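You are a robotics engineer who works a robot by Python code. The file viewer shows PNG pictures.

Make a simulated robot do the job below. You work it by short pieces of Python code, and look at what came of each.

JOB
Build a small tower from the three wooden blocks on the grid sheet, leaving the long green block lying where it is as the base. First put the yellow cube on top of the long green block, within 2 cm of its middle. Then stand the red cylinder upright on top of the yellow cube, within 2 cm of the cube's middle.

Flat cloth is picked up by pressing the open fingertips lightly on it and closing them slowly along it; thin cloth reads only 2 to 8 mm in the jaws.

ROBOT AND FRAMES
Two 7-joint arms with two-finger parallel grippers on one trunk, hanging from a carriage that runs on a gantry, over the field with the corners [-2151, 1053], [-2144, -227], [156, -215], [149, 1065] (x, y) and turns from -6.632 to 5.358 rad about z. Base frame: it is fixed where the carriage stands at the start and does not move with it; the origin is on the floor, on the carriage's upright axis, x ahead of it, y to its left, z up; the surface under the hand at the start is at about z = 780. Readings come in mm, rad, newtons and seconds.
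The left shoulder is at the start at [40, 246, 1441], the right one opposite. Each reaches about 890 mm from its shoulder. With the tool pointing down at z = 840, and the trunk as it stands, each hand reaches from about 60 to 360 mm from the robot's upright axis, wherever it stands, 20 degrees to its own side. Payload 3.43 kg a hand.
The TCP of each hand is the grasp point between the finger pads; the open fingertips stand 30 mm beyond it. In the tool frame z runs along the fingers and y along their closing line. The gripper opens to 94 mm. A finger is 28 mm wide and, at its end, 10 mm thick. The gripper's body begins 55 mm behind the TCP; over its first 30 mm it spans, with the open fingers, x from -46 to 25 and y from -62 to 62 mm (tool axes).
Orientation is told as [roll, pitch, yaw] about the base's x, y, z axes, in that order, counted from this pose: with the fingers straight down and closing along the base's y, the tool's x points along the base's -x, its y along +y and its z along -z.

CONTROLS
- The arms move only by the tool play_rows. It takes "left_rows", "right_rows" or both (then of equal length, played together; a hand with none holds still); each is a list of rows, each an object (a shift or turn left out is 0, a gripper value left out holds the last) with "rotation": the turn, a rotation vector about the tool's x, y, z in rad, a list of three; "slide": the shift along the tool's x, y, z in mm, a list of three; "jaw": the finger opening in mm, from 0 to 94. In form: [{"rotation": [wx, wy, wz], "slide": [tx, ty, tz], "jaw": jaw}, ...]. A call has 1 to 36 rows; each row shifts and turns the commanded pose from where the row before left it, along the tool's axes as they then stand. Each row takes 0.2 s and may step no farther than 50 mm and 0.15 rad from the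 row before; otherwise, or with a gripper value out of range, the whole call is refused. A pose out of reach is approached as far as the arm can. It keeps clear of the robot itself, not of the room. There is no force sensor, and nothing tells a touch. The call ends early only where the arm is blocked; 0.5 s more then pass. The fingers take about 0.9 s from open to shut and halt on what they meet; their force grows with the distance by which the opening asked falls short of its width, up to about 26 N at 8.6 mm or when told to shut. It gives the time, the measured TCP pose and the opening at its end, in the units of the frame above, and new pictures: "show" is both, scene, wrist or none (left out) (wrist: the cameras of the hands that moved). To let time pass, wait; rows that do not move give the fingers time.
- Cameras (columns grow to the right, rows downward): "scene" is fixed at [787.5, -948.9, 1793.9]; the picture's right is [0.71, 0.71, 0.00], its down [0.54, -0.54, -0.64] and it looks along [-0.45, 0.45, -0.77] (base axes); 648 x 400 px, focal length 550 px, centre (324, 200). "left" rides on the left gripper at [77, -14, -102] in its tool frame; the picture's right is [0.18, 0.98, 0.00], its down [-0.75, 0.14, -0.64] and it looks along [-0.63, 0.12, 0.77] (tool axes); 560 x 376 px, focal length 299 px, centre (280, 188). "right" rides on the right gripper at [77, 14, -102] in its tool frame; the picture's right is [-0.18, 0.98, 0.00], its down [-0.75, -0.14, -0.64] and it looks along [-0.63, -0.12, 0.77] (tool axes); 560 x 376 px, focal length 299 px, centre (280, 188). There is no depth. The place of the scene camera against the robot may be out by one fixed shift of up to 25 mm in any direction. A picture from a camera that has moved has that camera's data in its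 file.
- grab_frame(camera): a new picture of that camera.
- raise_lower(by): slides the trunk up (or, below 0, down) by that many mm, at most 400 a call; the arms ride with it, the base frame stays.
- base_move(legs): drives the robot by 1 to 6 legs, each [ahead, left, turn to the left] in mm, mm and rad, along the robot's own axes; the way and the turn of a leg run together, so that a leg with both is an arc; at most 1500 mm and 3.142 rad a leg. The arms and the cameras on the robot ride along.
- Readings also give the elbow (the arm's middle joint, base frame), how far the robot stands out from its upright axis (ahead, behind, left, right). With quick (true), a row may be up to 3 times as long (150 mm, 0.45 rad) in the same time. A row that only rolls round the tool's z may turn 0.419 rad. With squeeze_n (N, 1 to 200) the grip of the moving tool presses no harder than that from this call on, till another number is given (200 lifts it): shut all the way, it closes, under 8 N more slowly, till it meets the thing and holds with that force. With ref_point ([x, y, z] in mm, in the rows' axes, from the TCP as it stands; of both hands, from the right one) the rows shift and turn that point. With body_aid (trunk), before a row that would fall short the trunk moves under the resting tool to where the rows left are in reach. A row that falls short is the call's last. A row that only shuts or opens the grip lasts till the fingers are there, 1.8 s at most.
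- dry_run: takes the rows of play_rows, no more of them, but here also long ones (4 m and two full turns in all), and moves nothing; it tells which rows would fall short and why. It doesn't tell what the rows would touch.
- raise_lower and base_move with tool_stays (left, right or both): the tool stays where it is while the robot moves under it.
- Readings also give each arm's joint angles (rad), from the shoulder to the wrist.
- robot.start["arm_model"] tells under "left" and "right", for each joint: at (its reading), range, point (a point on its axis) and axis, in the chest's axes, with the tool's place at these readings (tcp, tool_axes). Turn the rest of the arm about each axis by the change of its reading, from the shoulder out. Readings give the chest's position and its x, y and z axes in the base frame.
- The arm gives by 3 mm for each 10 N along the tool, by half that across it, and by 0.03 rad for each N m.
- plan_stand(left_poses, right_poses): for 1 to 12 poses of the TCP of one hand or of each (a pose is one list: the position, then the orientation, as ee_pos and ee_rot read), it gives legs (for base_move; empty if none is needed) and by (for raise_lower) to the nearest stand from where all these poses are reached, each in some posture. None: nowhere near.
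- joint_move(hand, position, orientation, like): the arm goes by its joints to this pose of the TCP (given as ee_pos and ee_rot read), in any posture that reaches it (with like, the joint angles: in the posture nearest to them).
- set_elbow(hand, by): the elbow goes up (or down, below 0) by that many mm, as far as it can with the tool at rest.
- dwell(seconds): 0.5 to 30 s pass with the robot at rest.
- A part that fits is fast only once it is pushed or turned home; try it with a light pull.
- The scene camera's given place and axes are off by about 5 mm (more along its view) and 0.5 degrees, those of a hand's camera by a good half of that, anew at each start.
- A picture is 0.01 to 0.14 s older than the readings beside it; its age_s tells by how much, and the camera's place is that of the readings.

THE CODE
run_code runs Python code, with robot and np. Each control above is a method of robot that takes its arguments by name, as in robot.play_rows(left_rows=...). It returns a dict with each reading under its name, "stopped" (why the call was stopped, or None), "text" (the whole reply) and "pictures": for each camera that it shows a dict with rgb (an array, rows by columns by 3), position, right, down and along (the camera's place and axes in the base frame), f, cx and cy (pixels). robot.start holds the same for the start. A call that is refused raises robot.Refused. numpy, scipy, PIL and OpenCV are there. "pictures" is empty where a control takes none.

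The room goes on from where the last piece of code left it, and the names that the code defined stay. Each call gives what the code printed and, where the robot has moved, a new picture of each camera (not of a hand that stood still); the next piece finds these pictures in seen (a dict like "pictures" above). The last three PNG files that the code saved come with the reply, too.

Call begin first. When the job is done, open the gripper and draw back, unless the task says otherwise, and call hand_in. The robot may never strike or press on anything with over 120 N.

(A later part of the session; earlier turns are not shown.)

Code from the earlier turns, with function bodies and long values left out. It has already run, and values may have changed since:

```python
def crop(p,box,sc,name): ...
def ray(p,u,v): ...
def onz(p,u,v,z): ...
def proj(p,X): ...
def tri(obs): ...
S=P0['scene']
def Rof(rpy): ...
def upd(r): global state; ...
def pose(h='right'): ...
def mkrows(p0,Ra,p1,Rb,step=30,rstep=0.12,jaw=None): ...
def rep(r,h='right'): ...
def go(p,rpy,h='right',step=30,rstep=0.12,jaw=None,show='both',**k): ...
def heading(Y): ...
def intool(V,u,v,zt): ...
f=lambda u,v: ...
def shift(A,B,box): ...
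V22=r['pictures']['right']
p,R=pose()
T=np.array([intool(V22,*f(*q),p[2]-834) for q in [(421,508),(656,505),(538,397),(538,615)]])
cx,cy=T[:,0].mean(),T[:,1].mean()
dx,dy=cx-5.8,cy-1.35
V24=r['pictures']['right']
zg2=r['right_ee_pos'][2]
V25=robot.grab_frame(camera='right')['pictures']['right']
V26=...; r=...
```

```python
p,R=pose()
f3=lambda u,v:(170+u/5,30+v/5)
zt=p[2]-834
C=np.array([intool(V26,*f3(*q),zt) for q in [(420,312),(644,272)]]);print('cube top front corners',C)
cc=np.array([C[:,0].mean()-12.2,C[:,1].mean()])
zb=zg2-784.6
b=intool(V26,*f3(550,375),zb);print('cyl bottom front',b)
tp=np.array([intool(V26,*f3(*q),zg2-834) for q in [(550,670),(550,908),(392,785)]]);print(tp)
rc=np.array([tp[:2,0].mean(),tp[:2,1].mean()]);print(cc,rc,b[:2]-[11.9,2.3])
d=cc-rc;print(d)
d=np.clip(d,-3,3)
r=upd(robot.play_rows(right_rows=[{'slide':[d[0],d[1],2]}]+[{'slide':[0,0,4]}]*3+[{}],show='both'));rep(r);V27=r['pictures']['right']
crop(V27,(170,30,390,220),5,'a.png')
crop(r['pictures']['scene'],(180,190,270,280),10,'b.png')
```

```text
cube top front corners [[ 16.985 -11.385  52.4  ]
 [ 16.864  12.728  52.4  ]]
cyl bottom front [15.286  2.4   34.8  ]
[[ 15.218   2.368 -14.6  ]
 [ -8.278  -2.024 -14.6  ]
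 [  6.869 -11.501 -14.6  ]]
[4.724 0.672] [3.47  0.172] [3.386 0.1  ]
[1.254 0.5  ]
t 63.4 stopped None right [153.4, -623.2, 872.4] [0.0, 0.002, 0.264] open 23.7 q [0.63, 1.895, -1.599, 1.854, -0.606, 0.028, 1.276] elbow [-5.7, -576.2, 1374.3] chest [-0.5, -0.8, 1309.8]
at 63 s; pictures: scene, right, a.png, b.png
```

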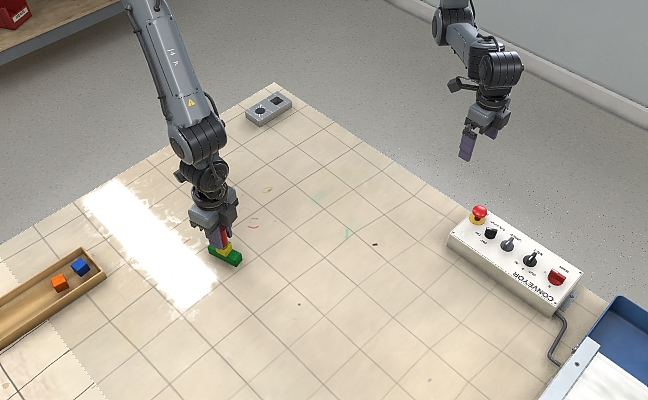

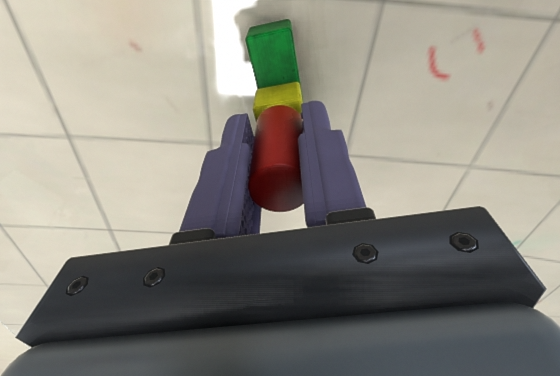

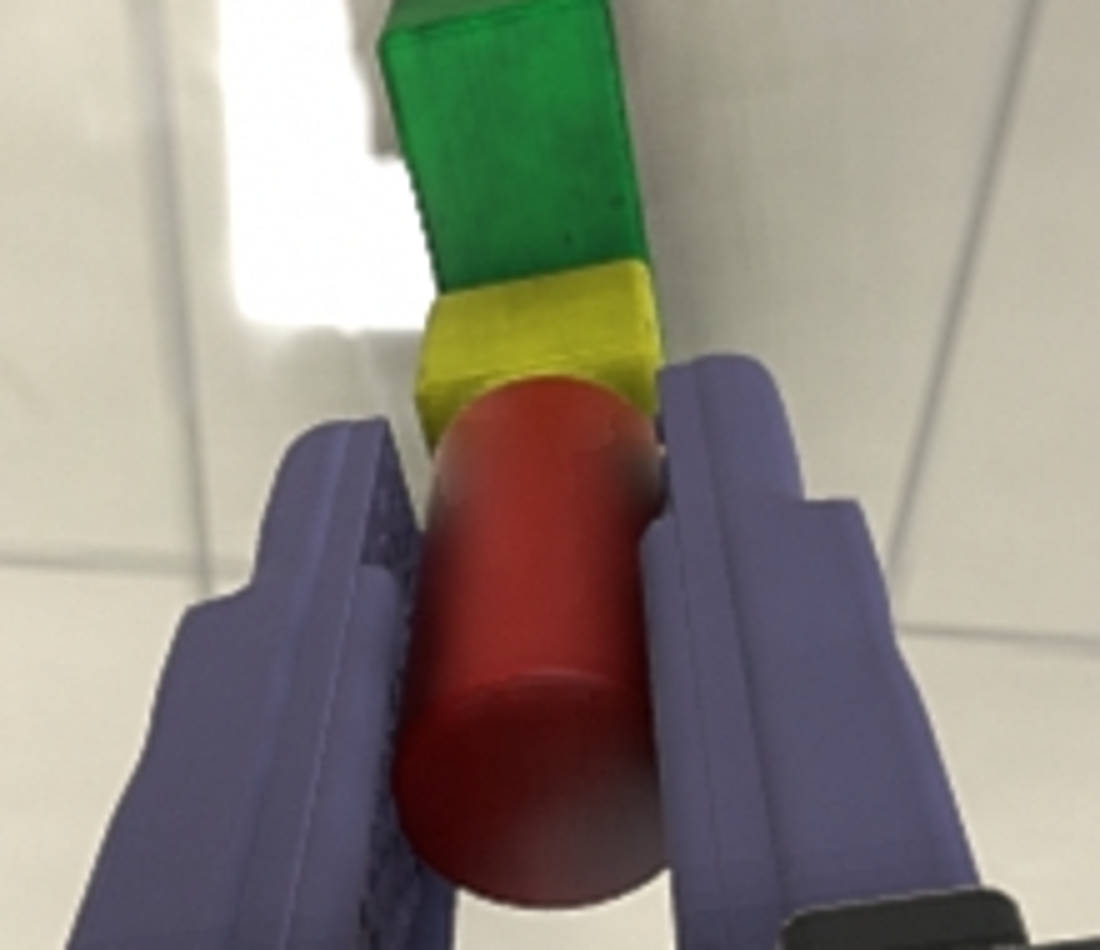

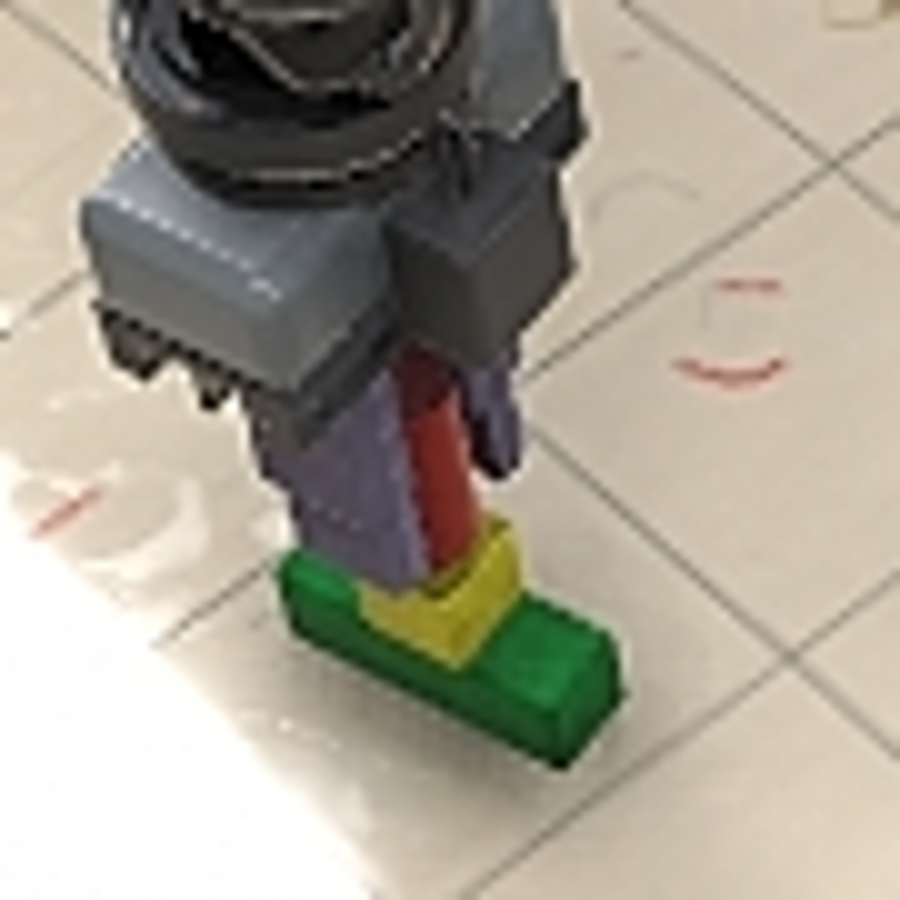

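```python
p,R=pose()
C=np.array([intool(V27,*f3(*q),p[2]-834) for q in [(414,388),(660,348)]]);print(C, C[:,0].mean()-12.2,C[:,1].mean(),rc)
prev=V27
for dz in (2,1,1,1):
    r=upd(robot.play_rows(right_rows=[{'slide':[0,0,dz]},{},{}],show='wrist'));V=r['pictures']['right']
    print(dz,r['right_ee_pos'],r['right_ee_rot'],r['right_opening'],'cube',shift(prev,V,(250,76,303,98)),'mark',shift(prev,V,(415,35,465,90)),'cyl',shift(prev,V,(255,150,298,215)))
    prev=V
V28=V
crop(V28,(170,30,390,220),5,'a.png')
```

```text
[[16.442 -9.95  38.4  ]
 [16.052 14.75  38.4  ]] 4.0472290016784065 2.4000401472634225 [3.47  0.172]
2 [152.7, -622.6, 870.1] [-0.001, 0.002, 0.264] 23.7 cube (array([0.035, 1.617], dtype=float32), 0.994) mark (array([1.548, 1.844], dtype=float32), 0.509) cyl (array([ 0.031, -0.001], dtype=float32), 1.0)
1 [152.8, -622.5, 870.2] [-0.001, 0.002, 0.264] 23.7 cube (array([-0.079, -0.289], dtype=float32), 0.991) mark (array([-0.029, -0.262], dtype=float32), 0.863) cyl (array([0.014, 0.005], dtype=float32), 1.0)
1 [153.0, -622.7, 869.6] [0.0, 0.002, 0.264] 23.7 cube (array([ 0.168, -0.012], dtype=float32), 0.997) mark (array([0.637, 0.042], dtype=float32), 0.996) cyl (array([-0.017,  0.015], dtype=float32), 1.0)
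1 [151.7, -623.0, 870.8] [0.0, 0.001, 0.264] 23.7 cube (array([ 0.229, -0.131], dtype=float32), 0.994) mark (array([ 0.528, -0.176], dtype=float32), 0.921) cyl (array([-0.005, -0.005], dtype=float32), 1.0)
at 66 s; pictures: scene, a.png
```

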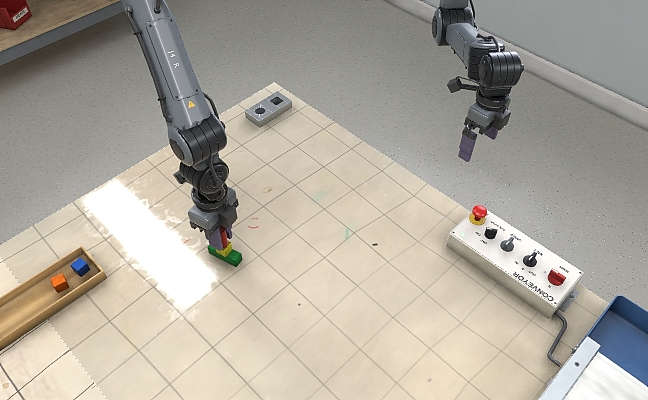

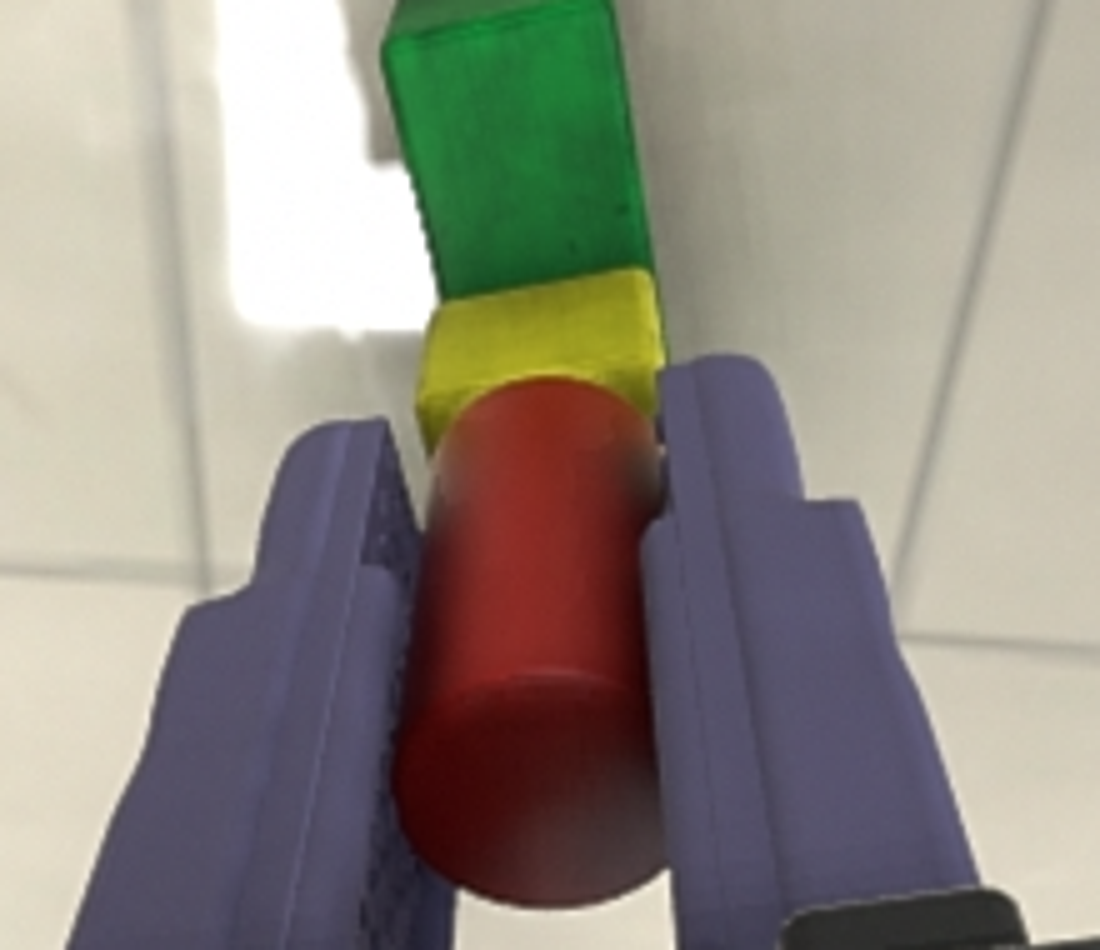

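```python
r=upd(robot.play_rows(right_rows=[{'slide':[0,0,-1.3]},{'slide':[0,0,-1.3]},{},{}]));rep(r)
r=upd(robot.play_rows(right_rows=[{'jaw':16},{'jaw':20},{'jaw':23},{'jaw':26},{'jaw':29},{'jaw':33},{'jaw':40},{'jaw':50},{'jaw':64},{},{},{}],show='both'));rep(r);V29=r['pictures']['right']
crop(V29,(170,30,390,220),5,'a.png')
crop(r['pictures']['scene'],(180,190,270,280),10,'b.png')
```

```text
t 67.1 stopped None right [151.4, -623.2, 869.9] [-0.001, 0.002, 0.264] open 23.7 q [0.628, 1.89, -1.602, 1.85, -0.602, 0.024, 1.278] elbow [-6.2, -578.2, 1369.9] chest [-0.5, -0.8, 1309.7]
t 70.7 stopped None right [151.8, -623.3, 869.9] [0.0, 0.002, 0.264] open 64.2 q [0.628, 1.888, -1.6, 1.848, -0.602, 0.026, 1.278] elbow [-6.2, -578.2, 1369.9] chest [-0.5, -0.8, 1309.8]
at 71 s; pictures: scene, right, a.png, b.png
```

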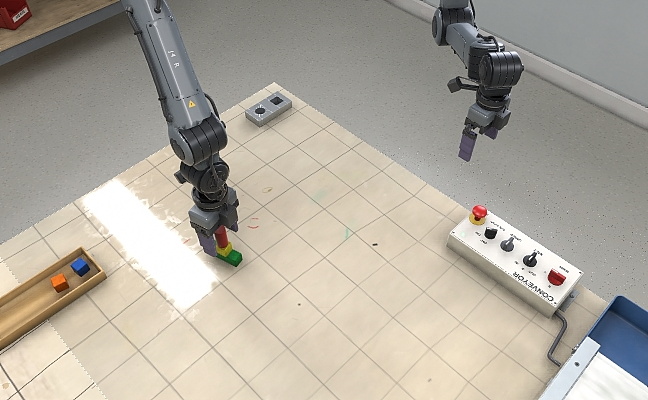

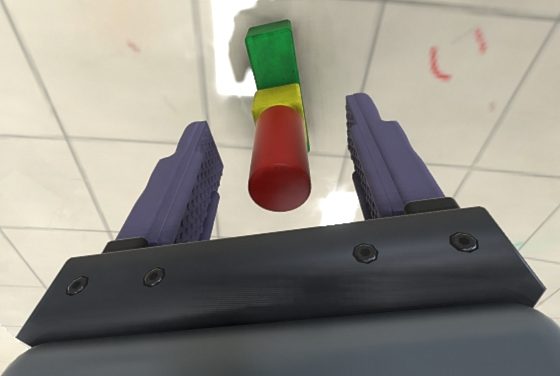

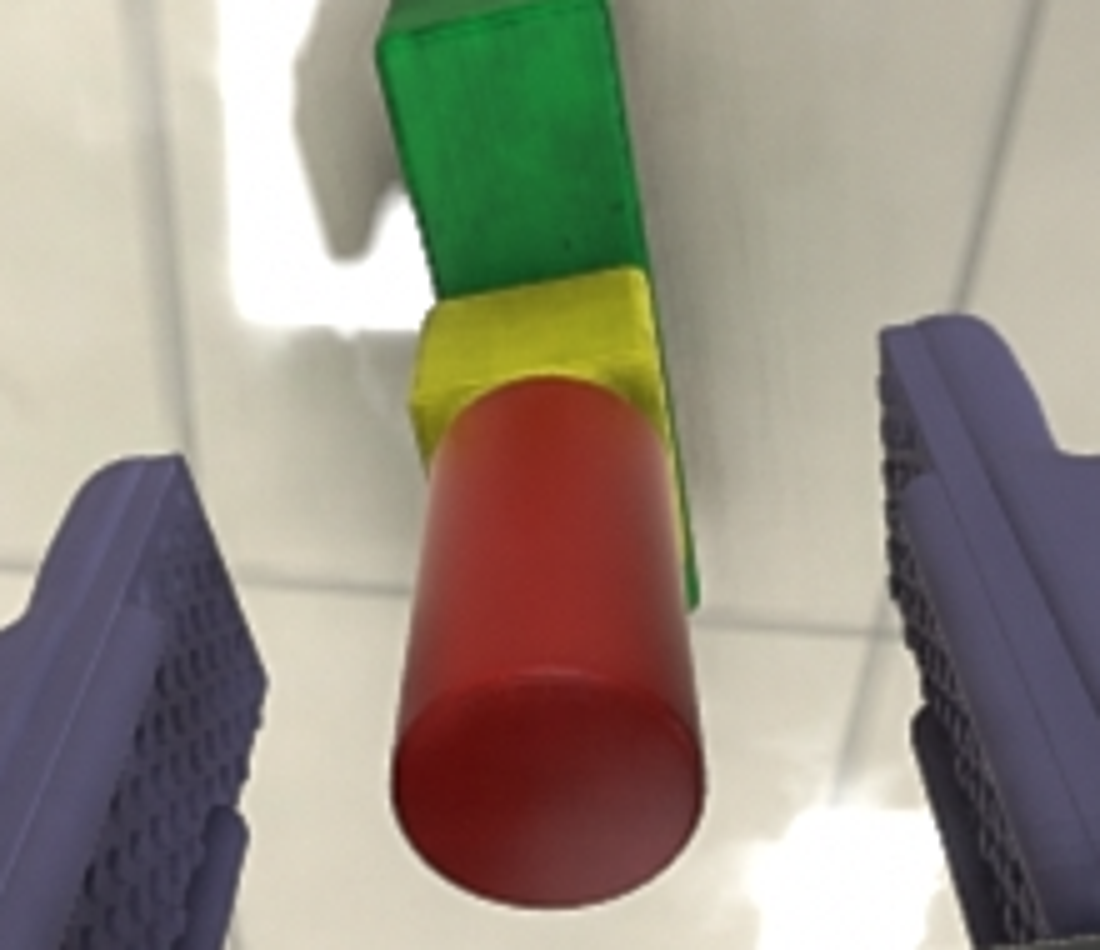

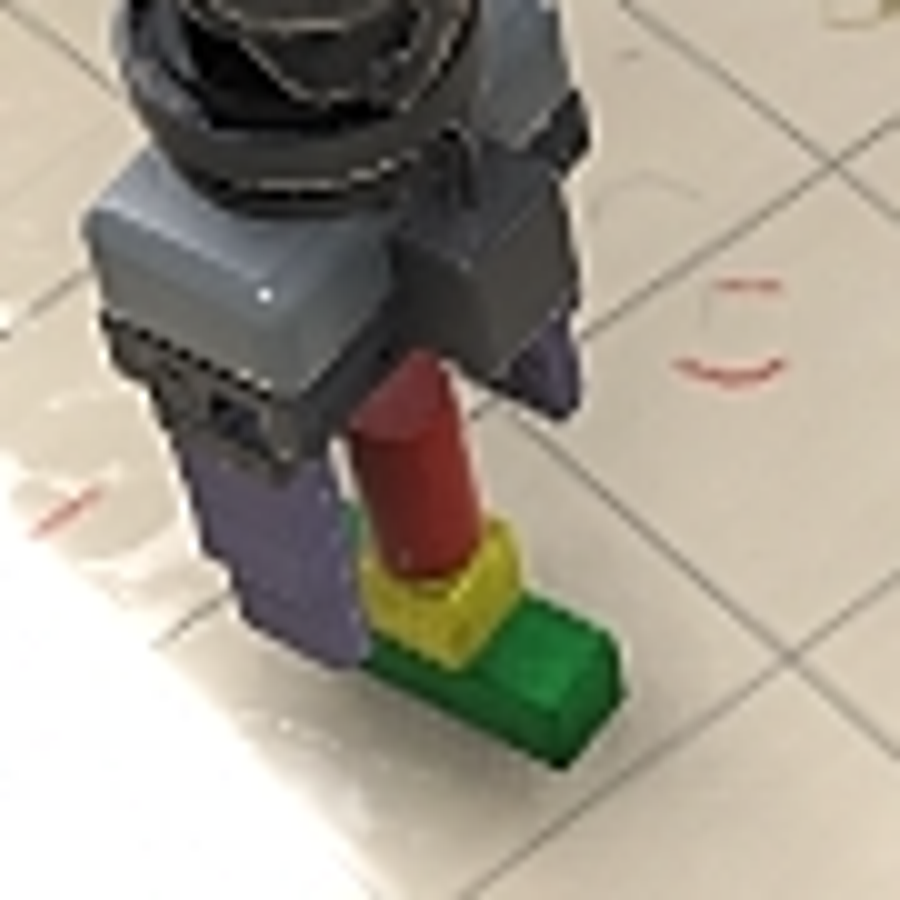

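```python
r=upd(robot.play_rows(right_rows=[{'jaw':94}]));rep(r)
r=upd(robot.play_rows(right_rows=[{'slide':[0,0,-8]}]*4+[{'slide':[0,0,-15]}]*4,show='wrist'));rep(r);V30=r['pictures']['right']
crop(V30,(190,0,370,160),6,'a.png')
r=upd(robot.raise_lower(by=100));rep(r)
p0,Ra=pose()
print(robot.dry_run(right_rows=mkrows(p0,Ra,[290,-480,1060],Rof([0,0,0.1]),25))['text'])
r=go([290,-480,1060],[0,0,0.1],step=25,show='none')
r=upd(robot.dwell(seconds=3))
SF=robot.grab_frame(camera='scene')['pictures']['scene']
crop(SF,(170,200,260,280),10,'b.png')
crop(SF,(0,0,648,400),2,'c.png')
print('green end shift',shift(S,SF,(232,254,250,272)),'tray',shift(S,SF,(30,245,110,305)),'panel',shift(S,SF,(450,200,580,320)))
```

```text
t 71.7 stopped None right [151.8, -623.3, 869.9] [0.0, 0.002, 0.264] open 94.2 q [0.628, 1.888, -1.6, 1.848, -0.602, 0.026, 1.278] elbow [-6.2, -578.2, 1369.9] chest [-0.5, -0.8, 1309.8]
t 73.8 stopped None right [152.5, -623.2, 961.5] [-0.001, 0.002, 0.264] open 94.2 q [0.675, 2.098, -1.443, 1.995, -0.794, 0.112, 1.283] elbow [-47.0, -554.3, 1423.0] chest [-0.5, -0.8, 1309.5]
t 75.5 stopped None right [154.0, -622.3, 1061.5] [0.0, 0.002, 0.264] open 94.2 q [0.693, 2.091, -1.454, 1.991, -0.801, 0.108, 1.278] elbow [-46.5, -557.2, 1523.3] chest [0.3, 0.2, 1411.2]
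every row is in reach
t 77.6 stopped None right [287.3, -482.3, 1059.4] [-0.004, 0.001, 0.094] open 94.2 q [0.735, 1.679, -1.098, 2.128, -1.225, -0.122, 1.925] elbow [42.9, -584.8, 1428.8] chest [0.3, 0.1, 1411.3]
green end shift (array([-0.138,  0.025], dtype=float32), 0.992) tray (array([-0.007, -0.004], dtype=float32), 1.0) panel (array([-0.013,  0.018], dtype=float32), 0.999)
at 81 s; pictures: scene, right, left, a.png, b.png, c.png
```

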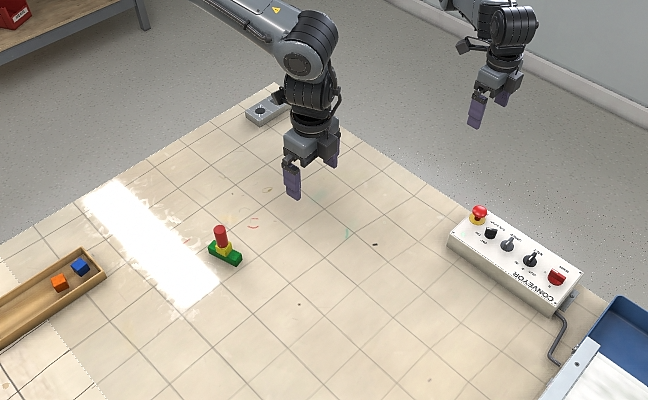

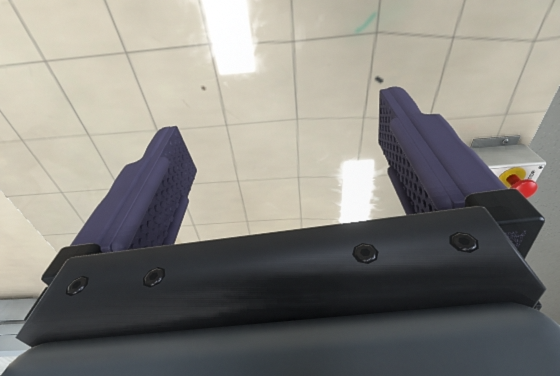

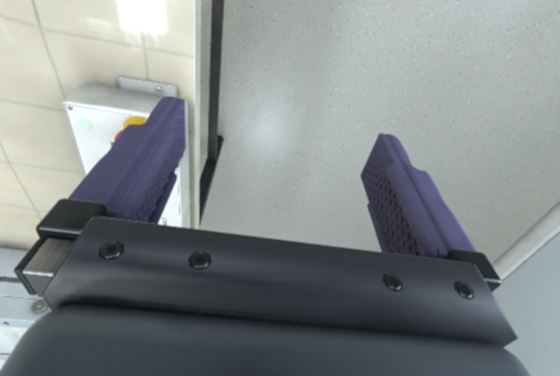

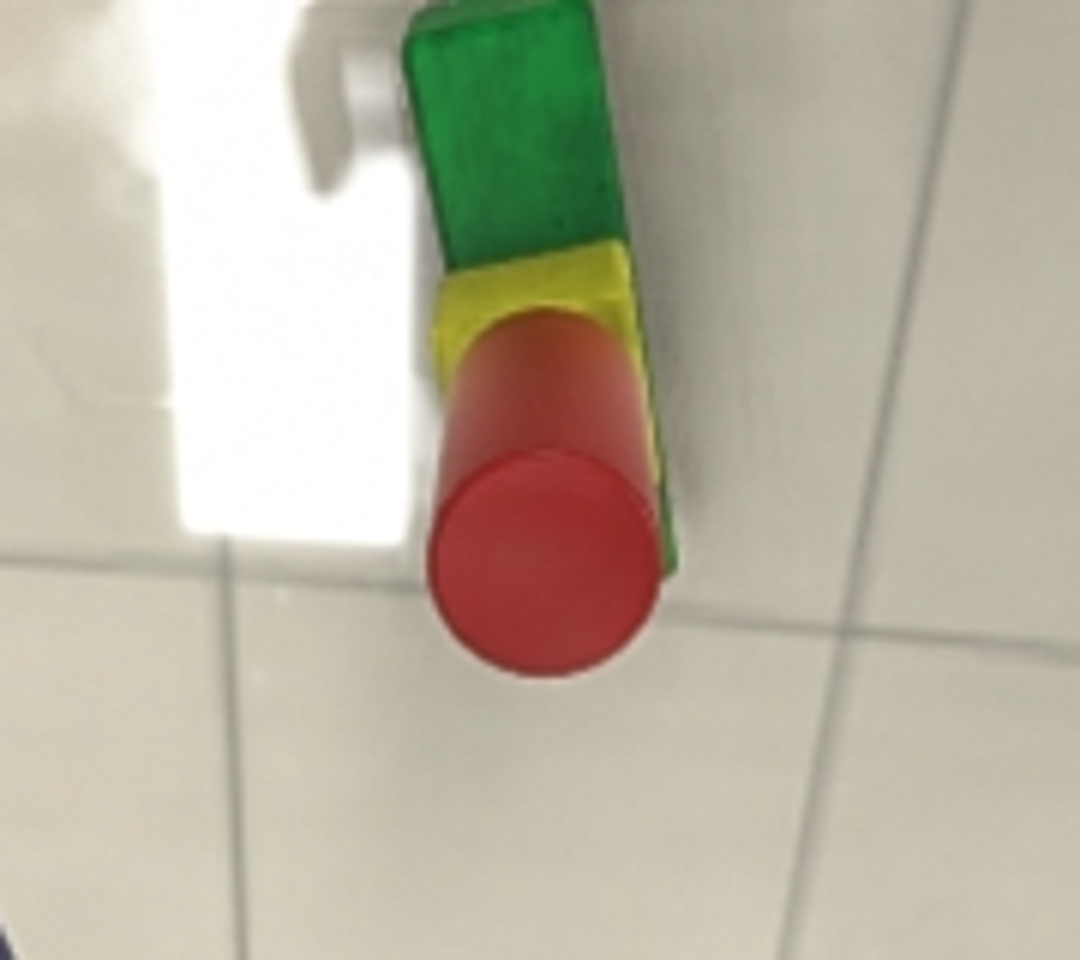

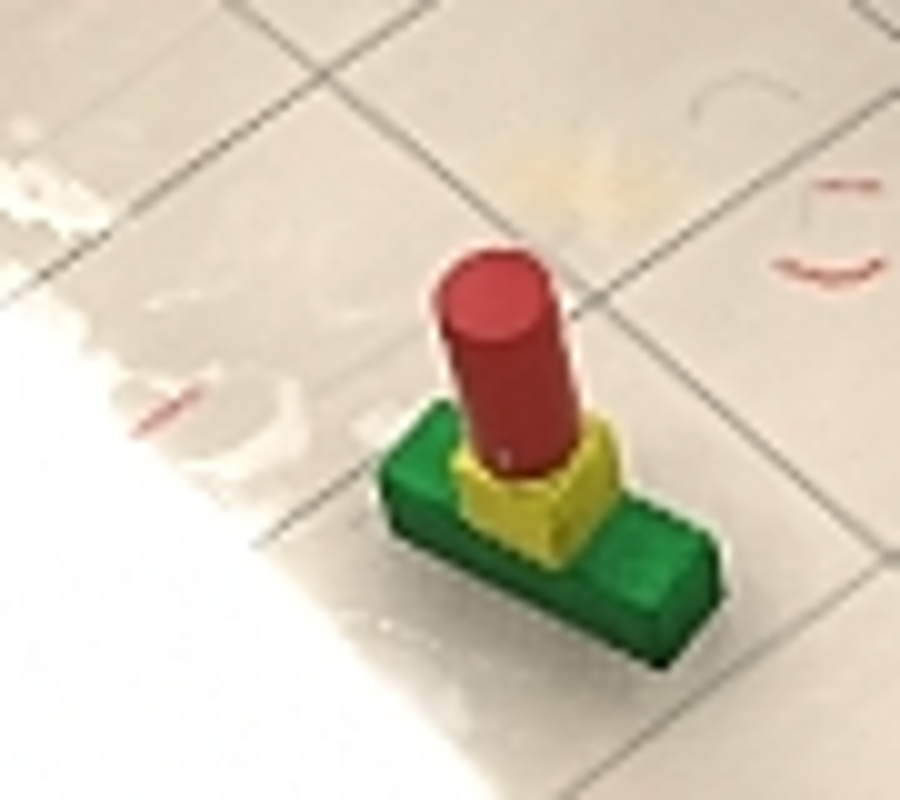

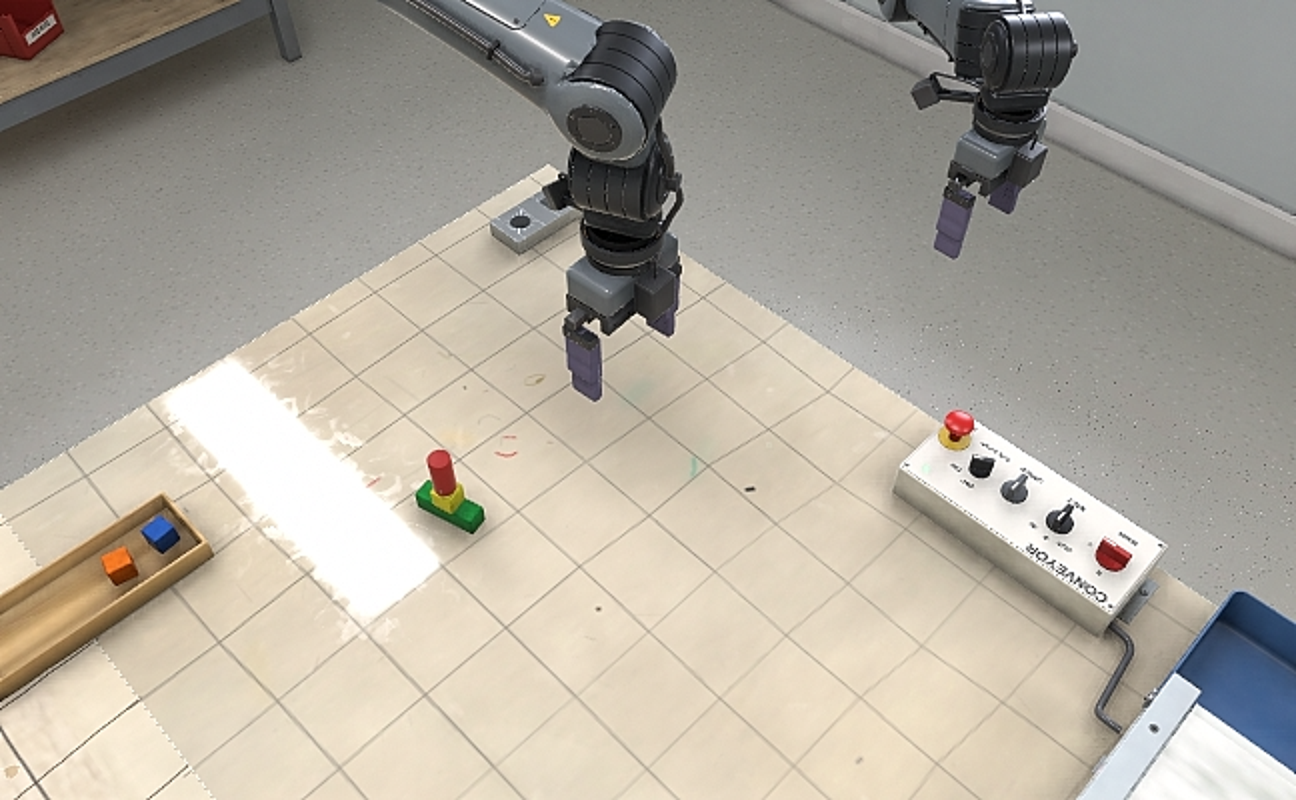

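Request:
hand_in()

```text
Handed in.
```

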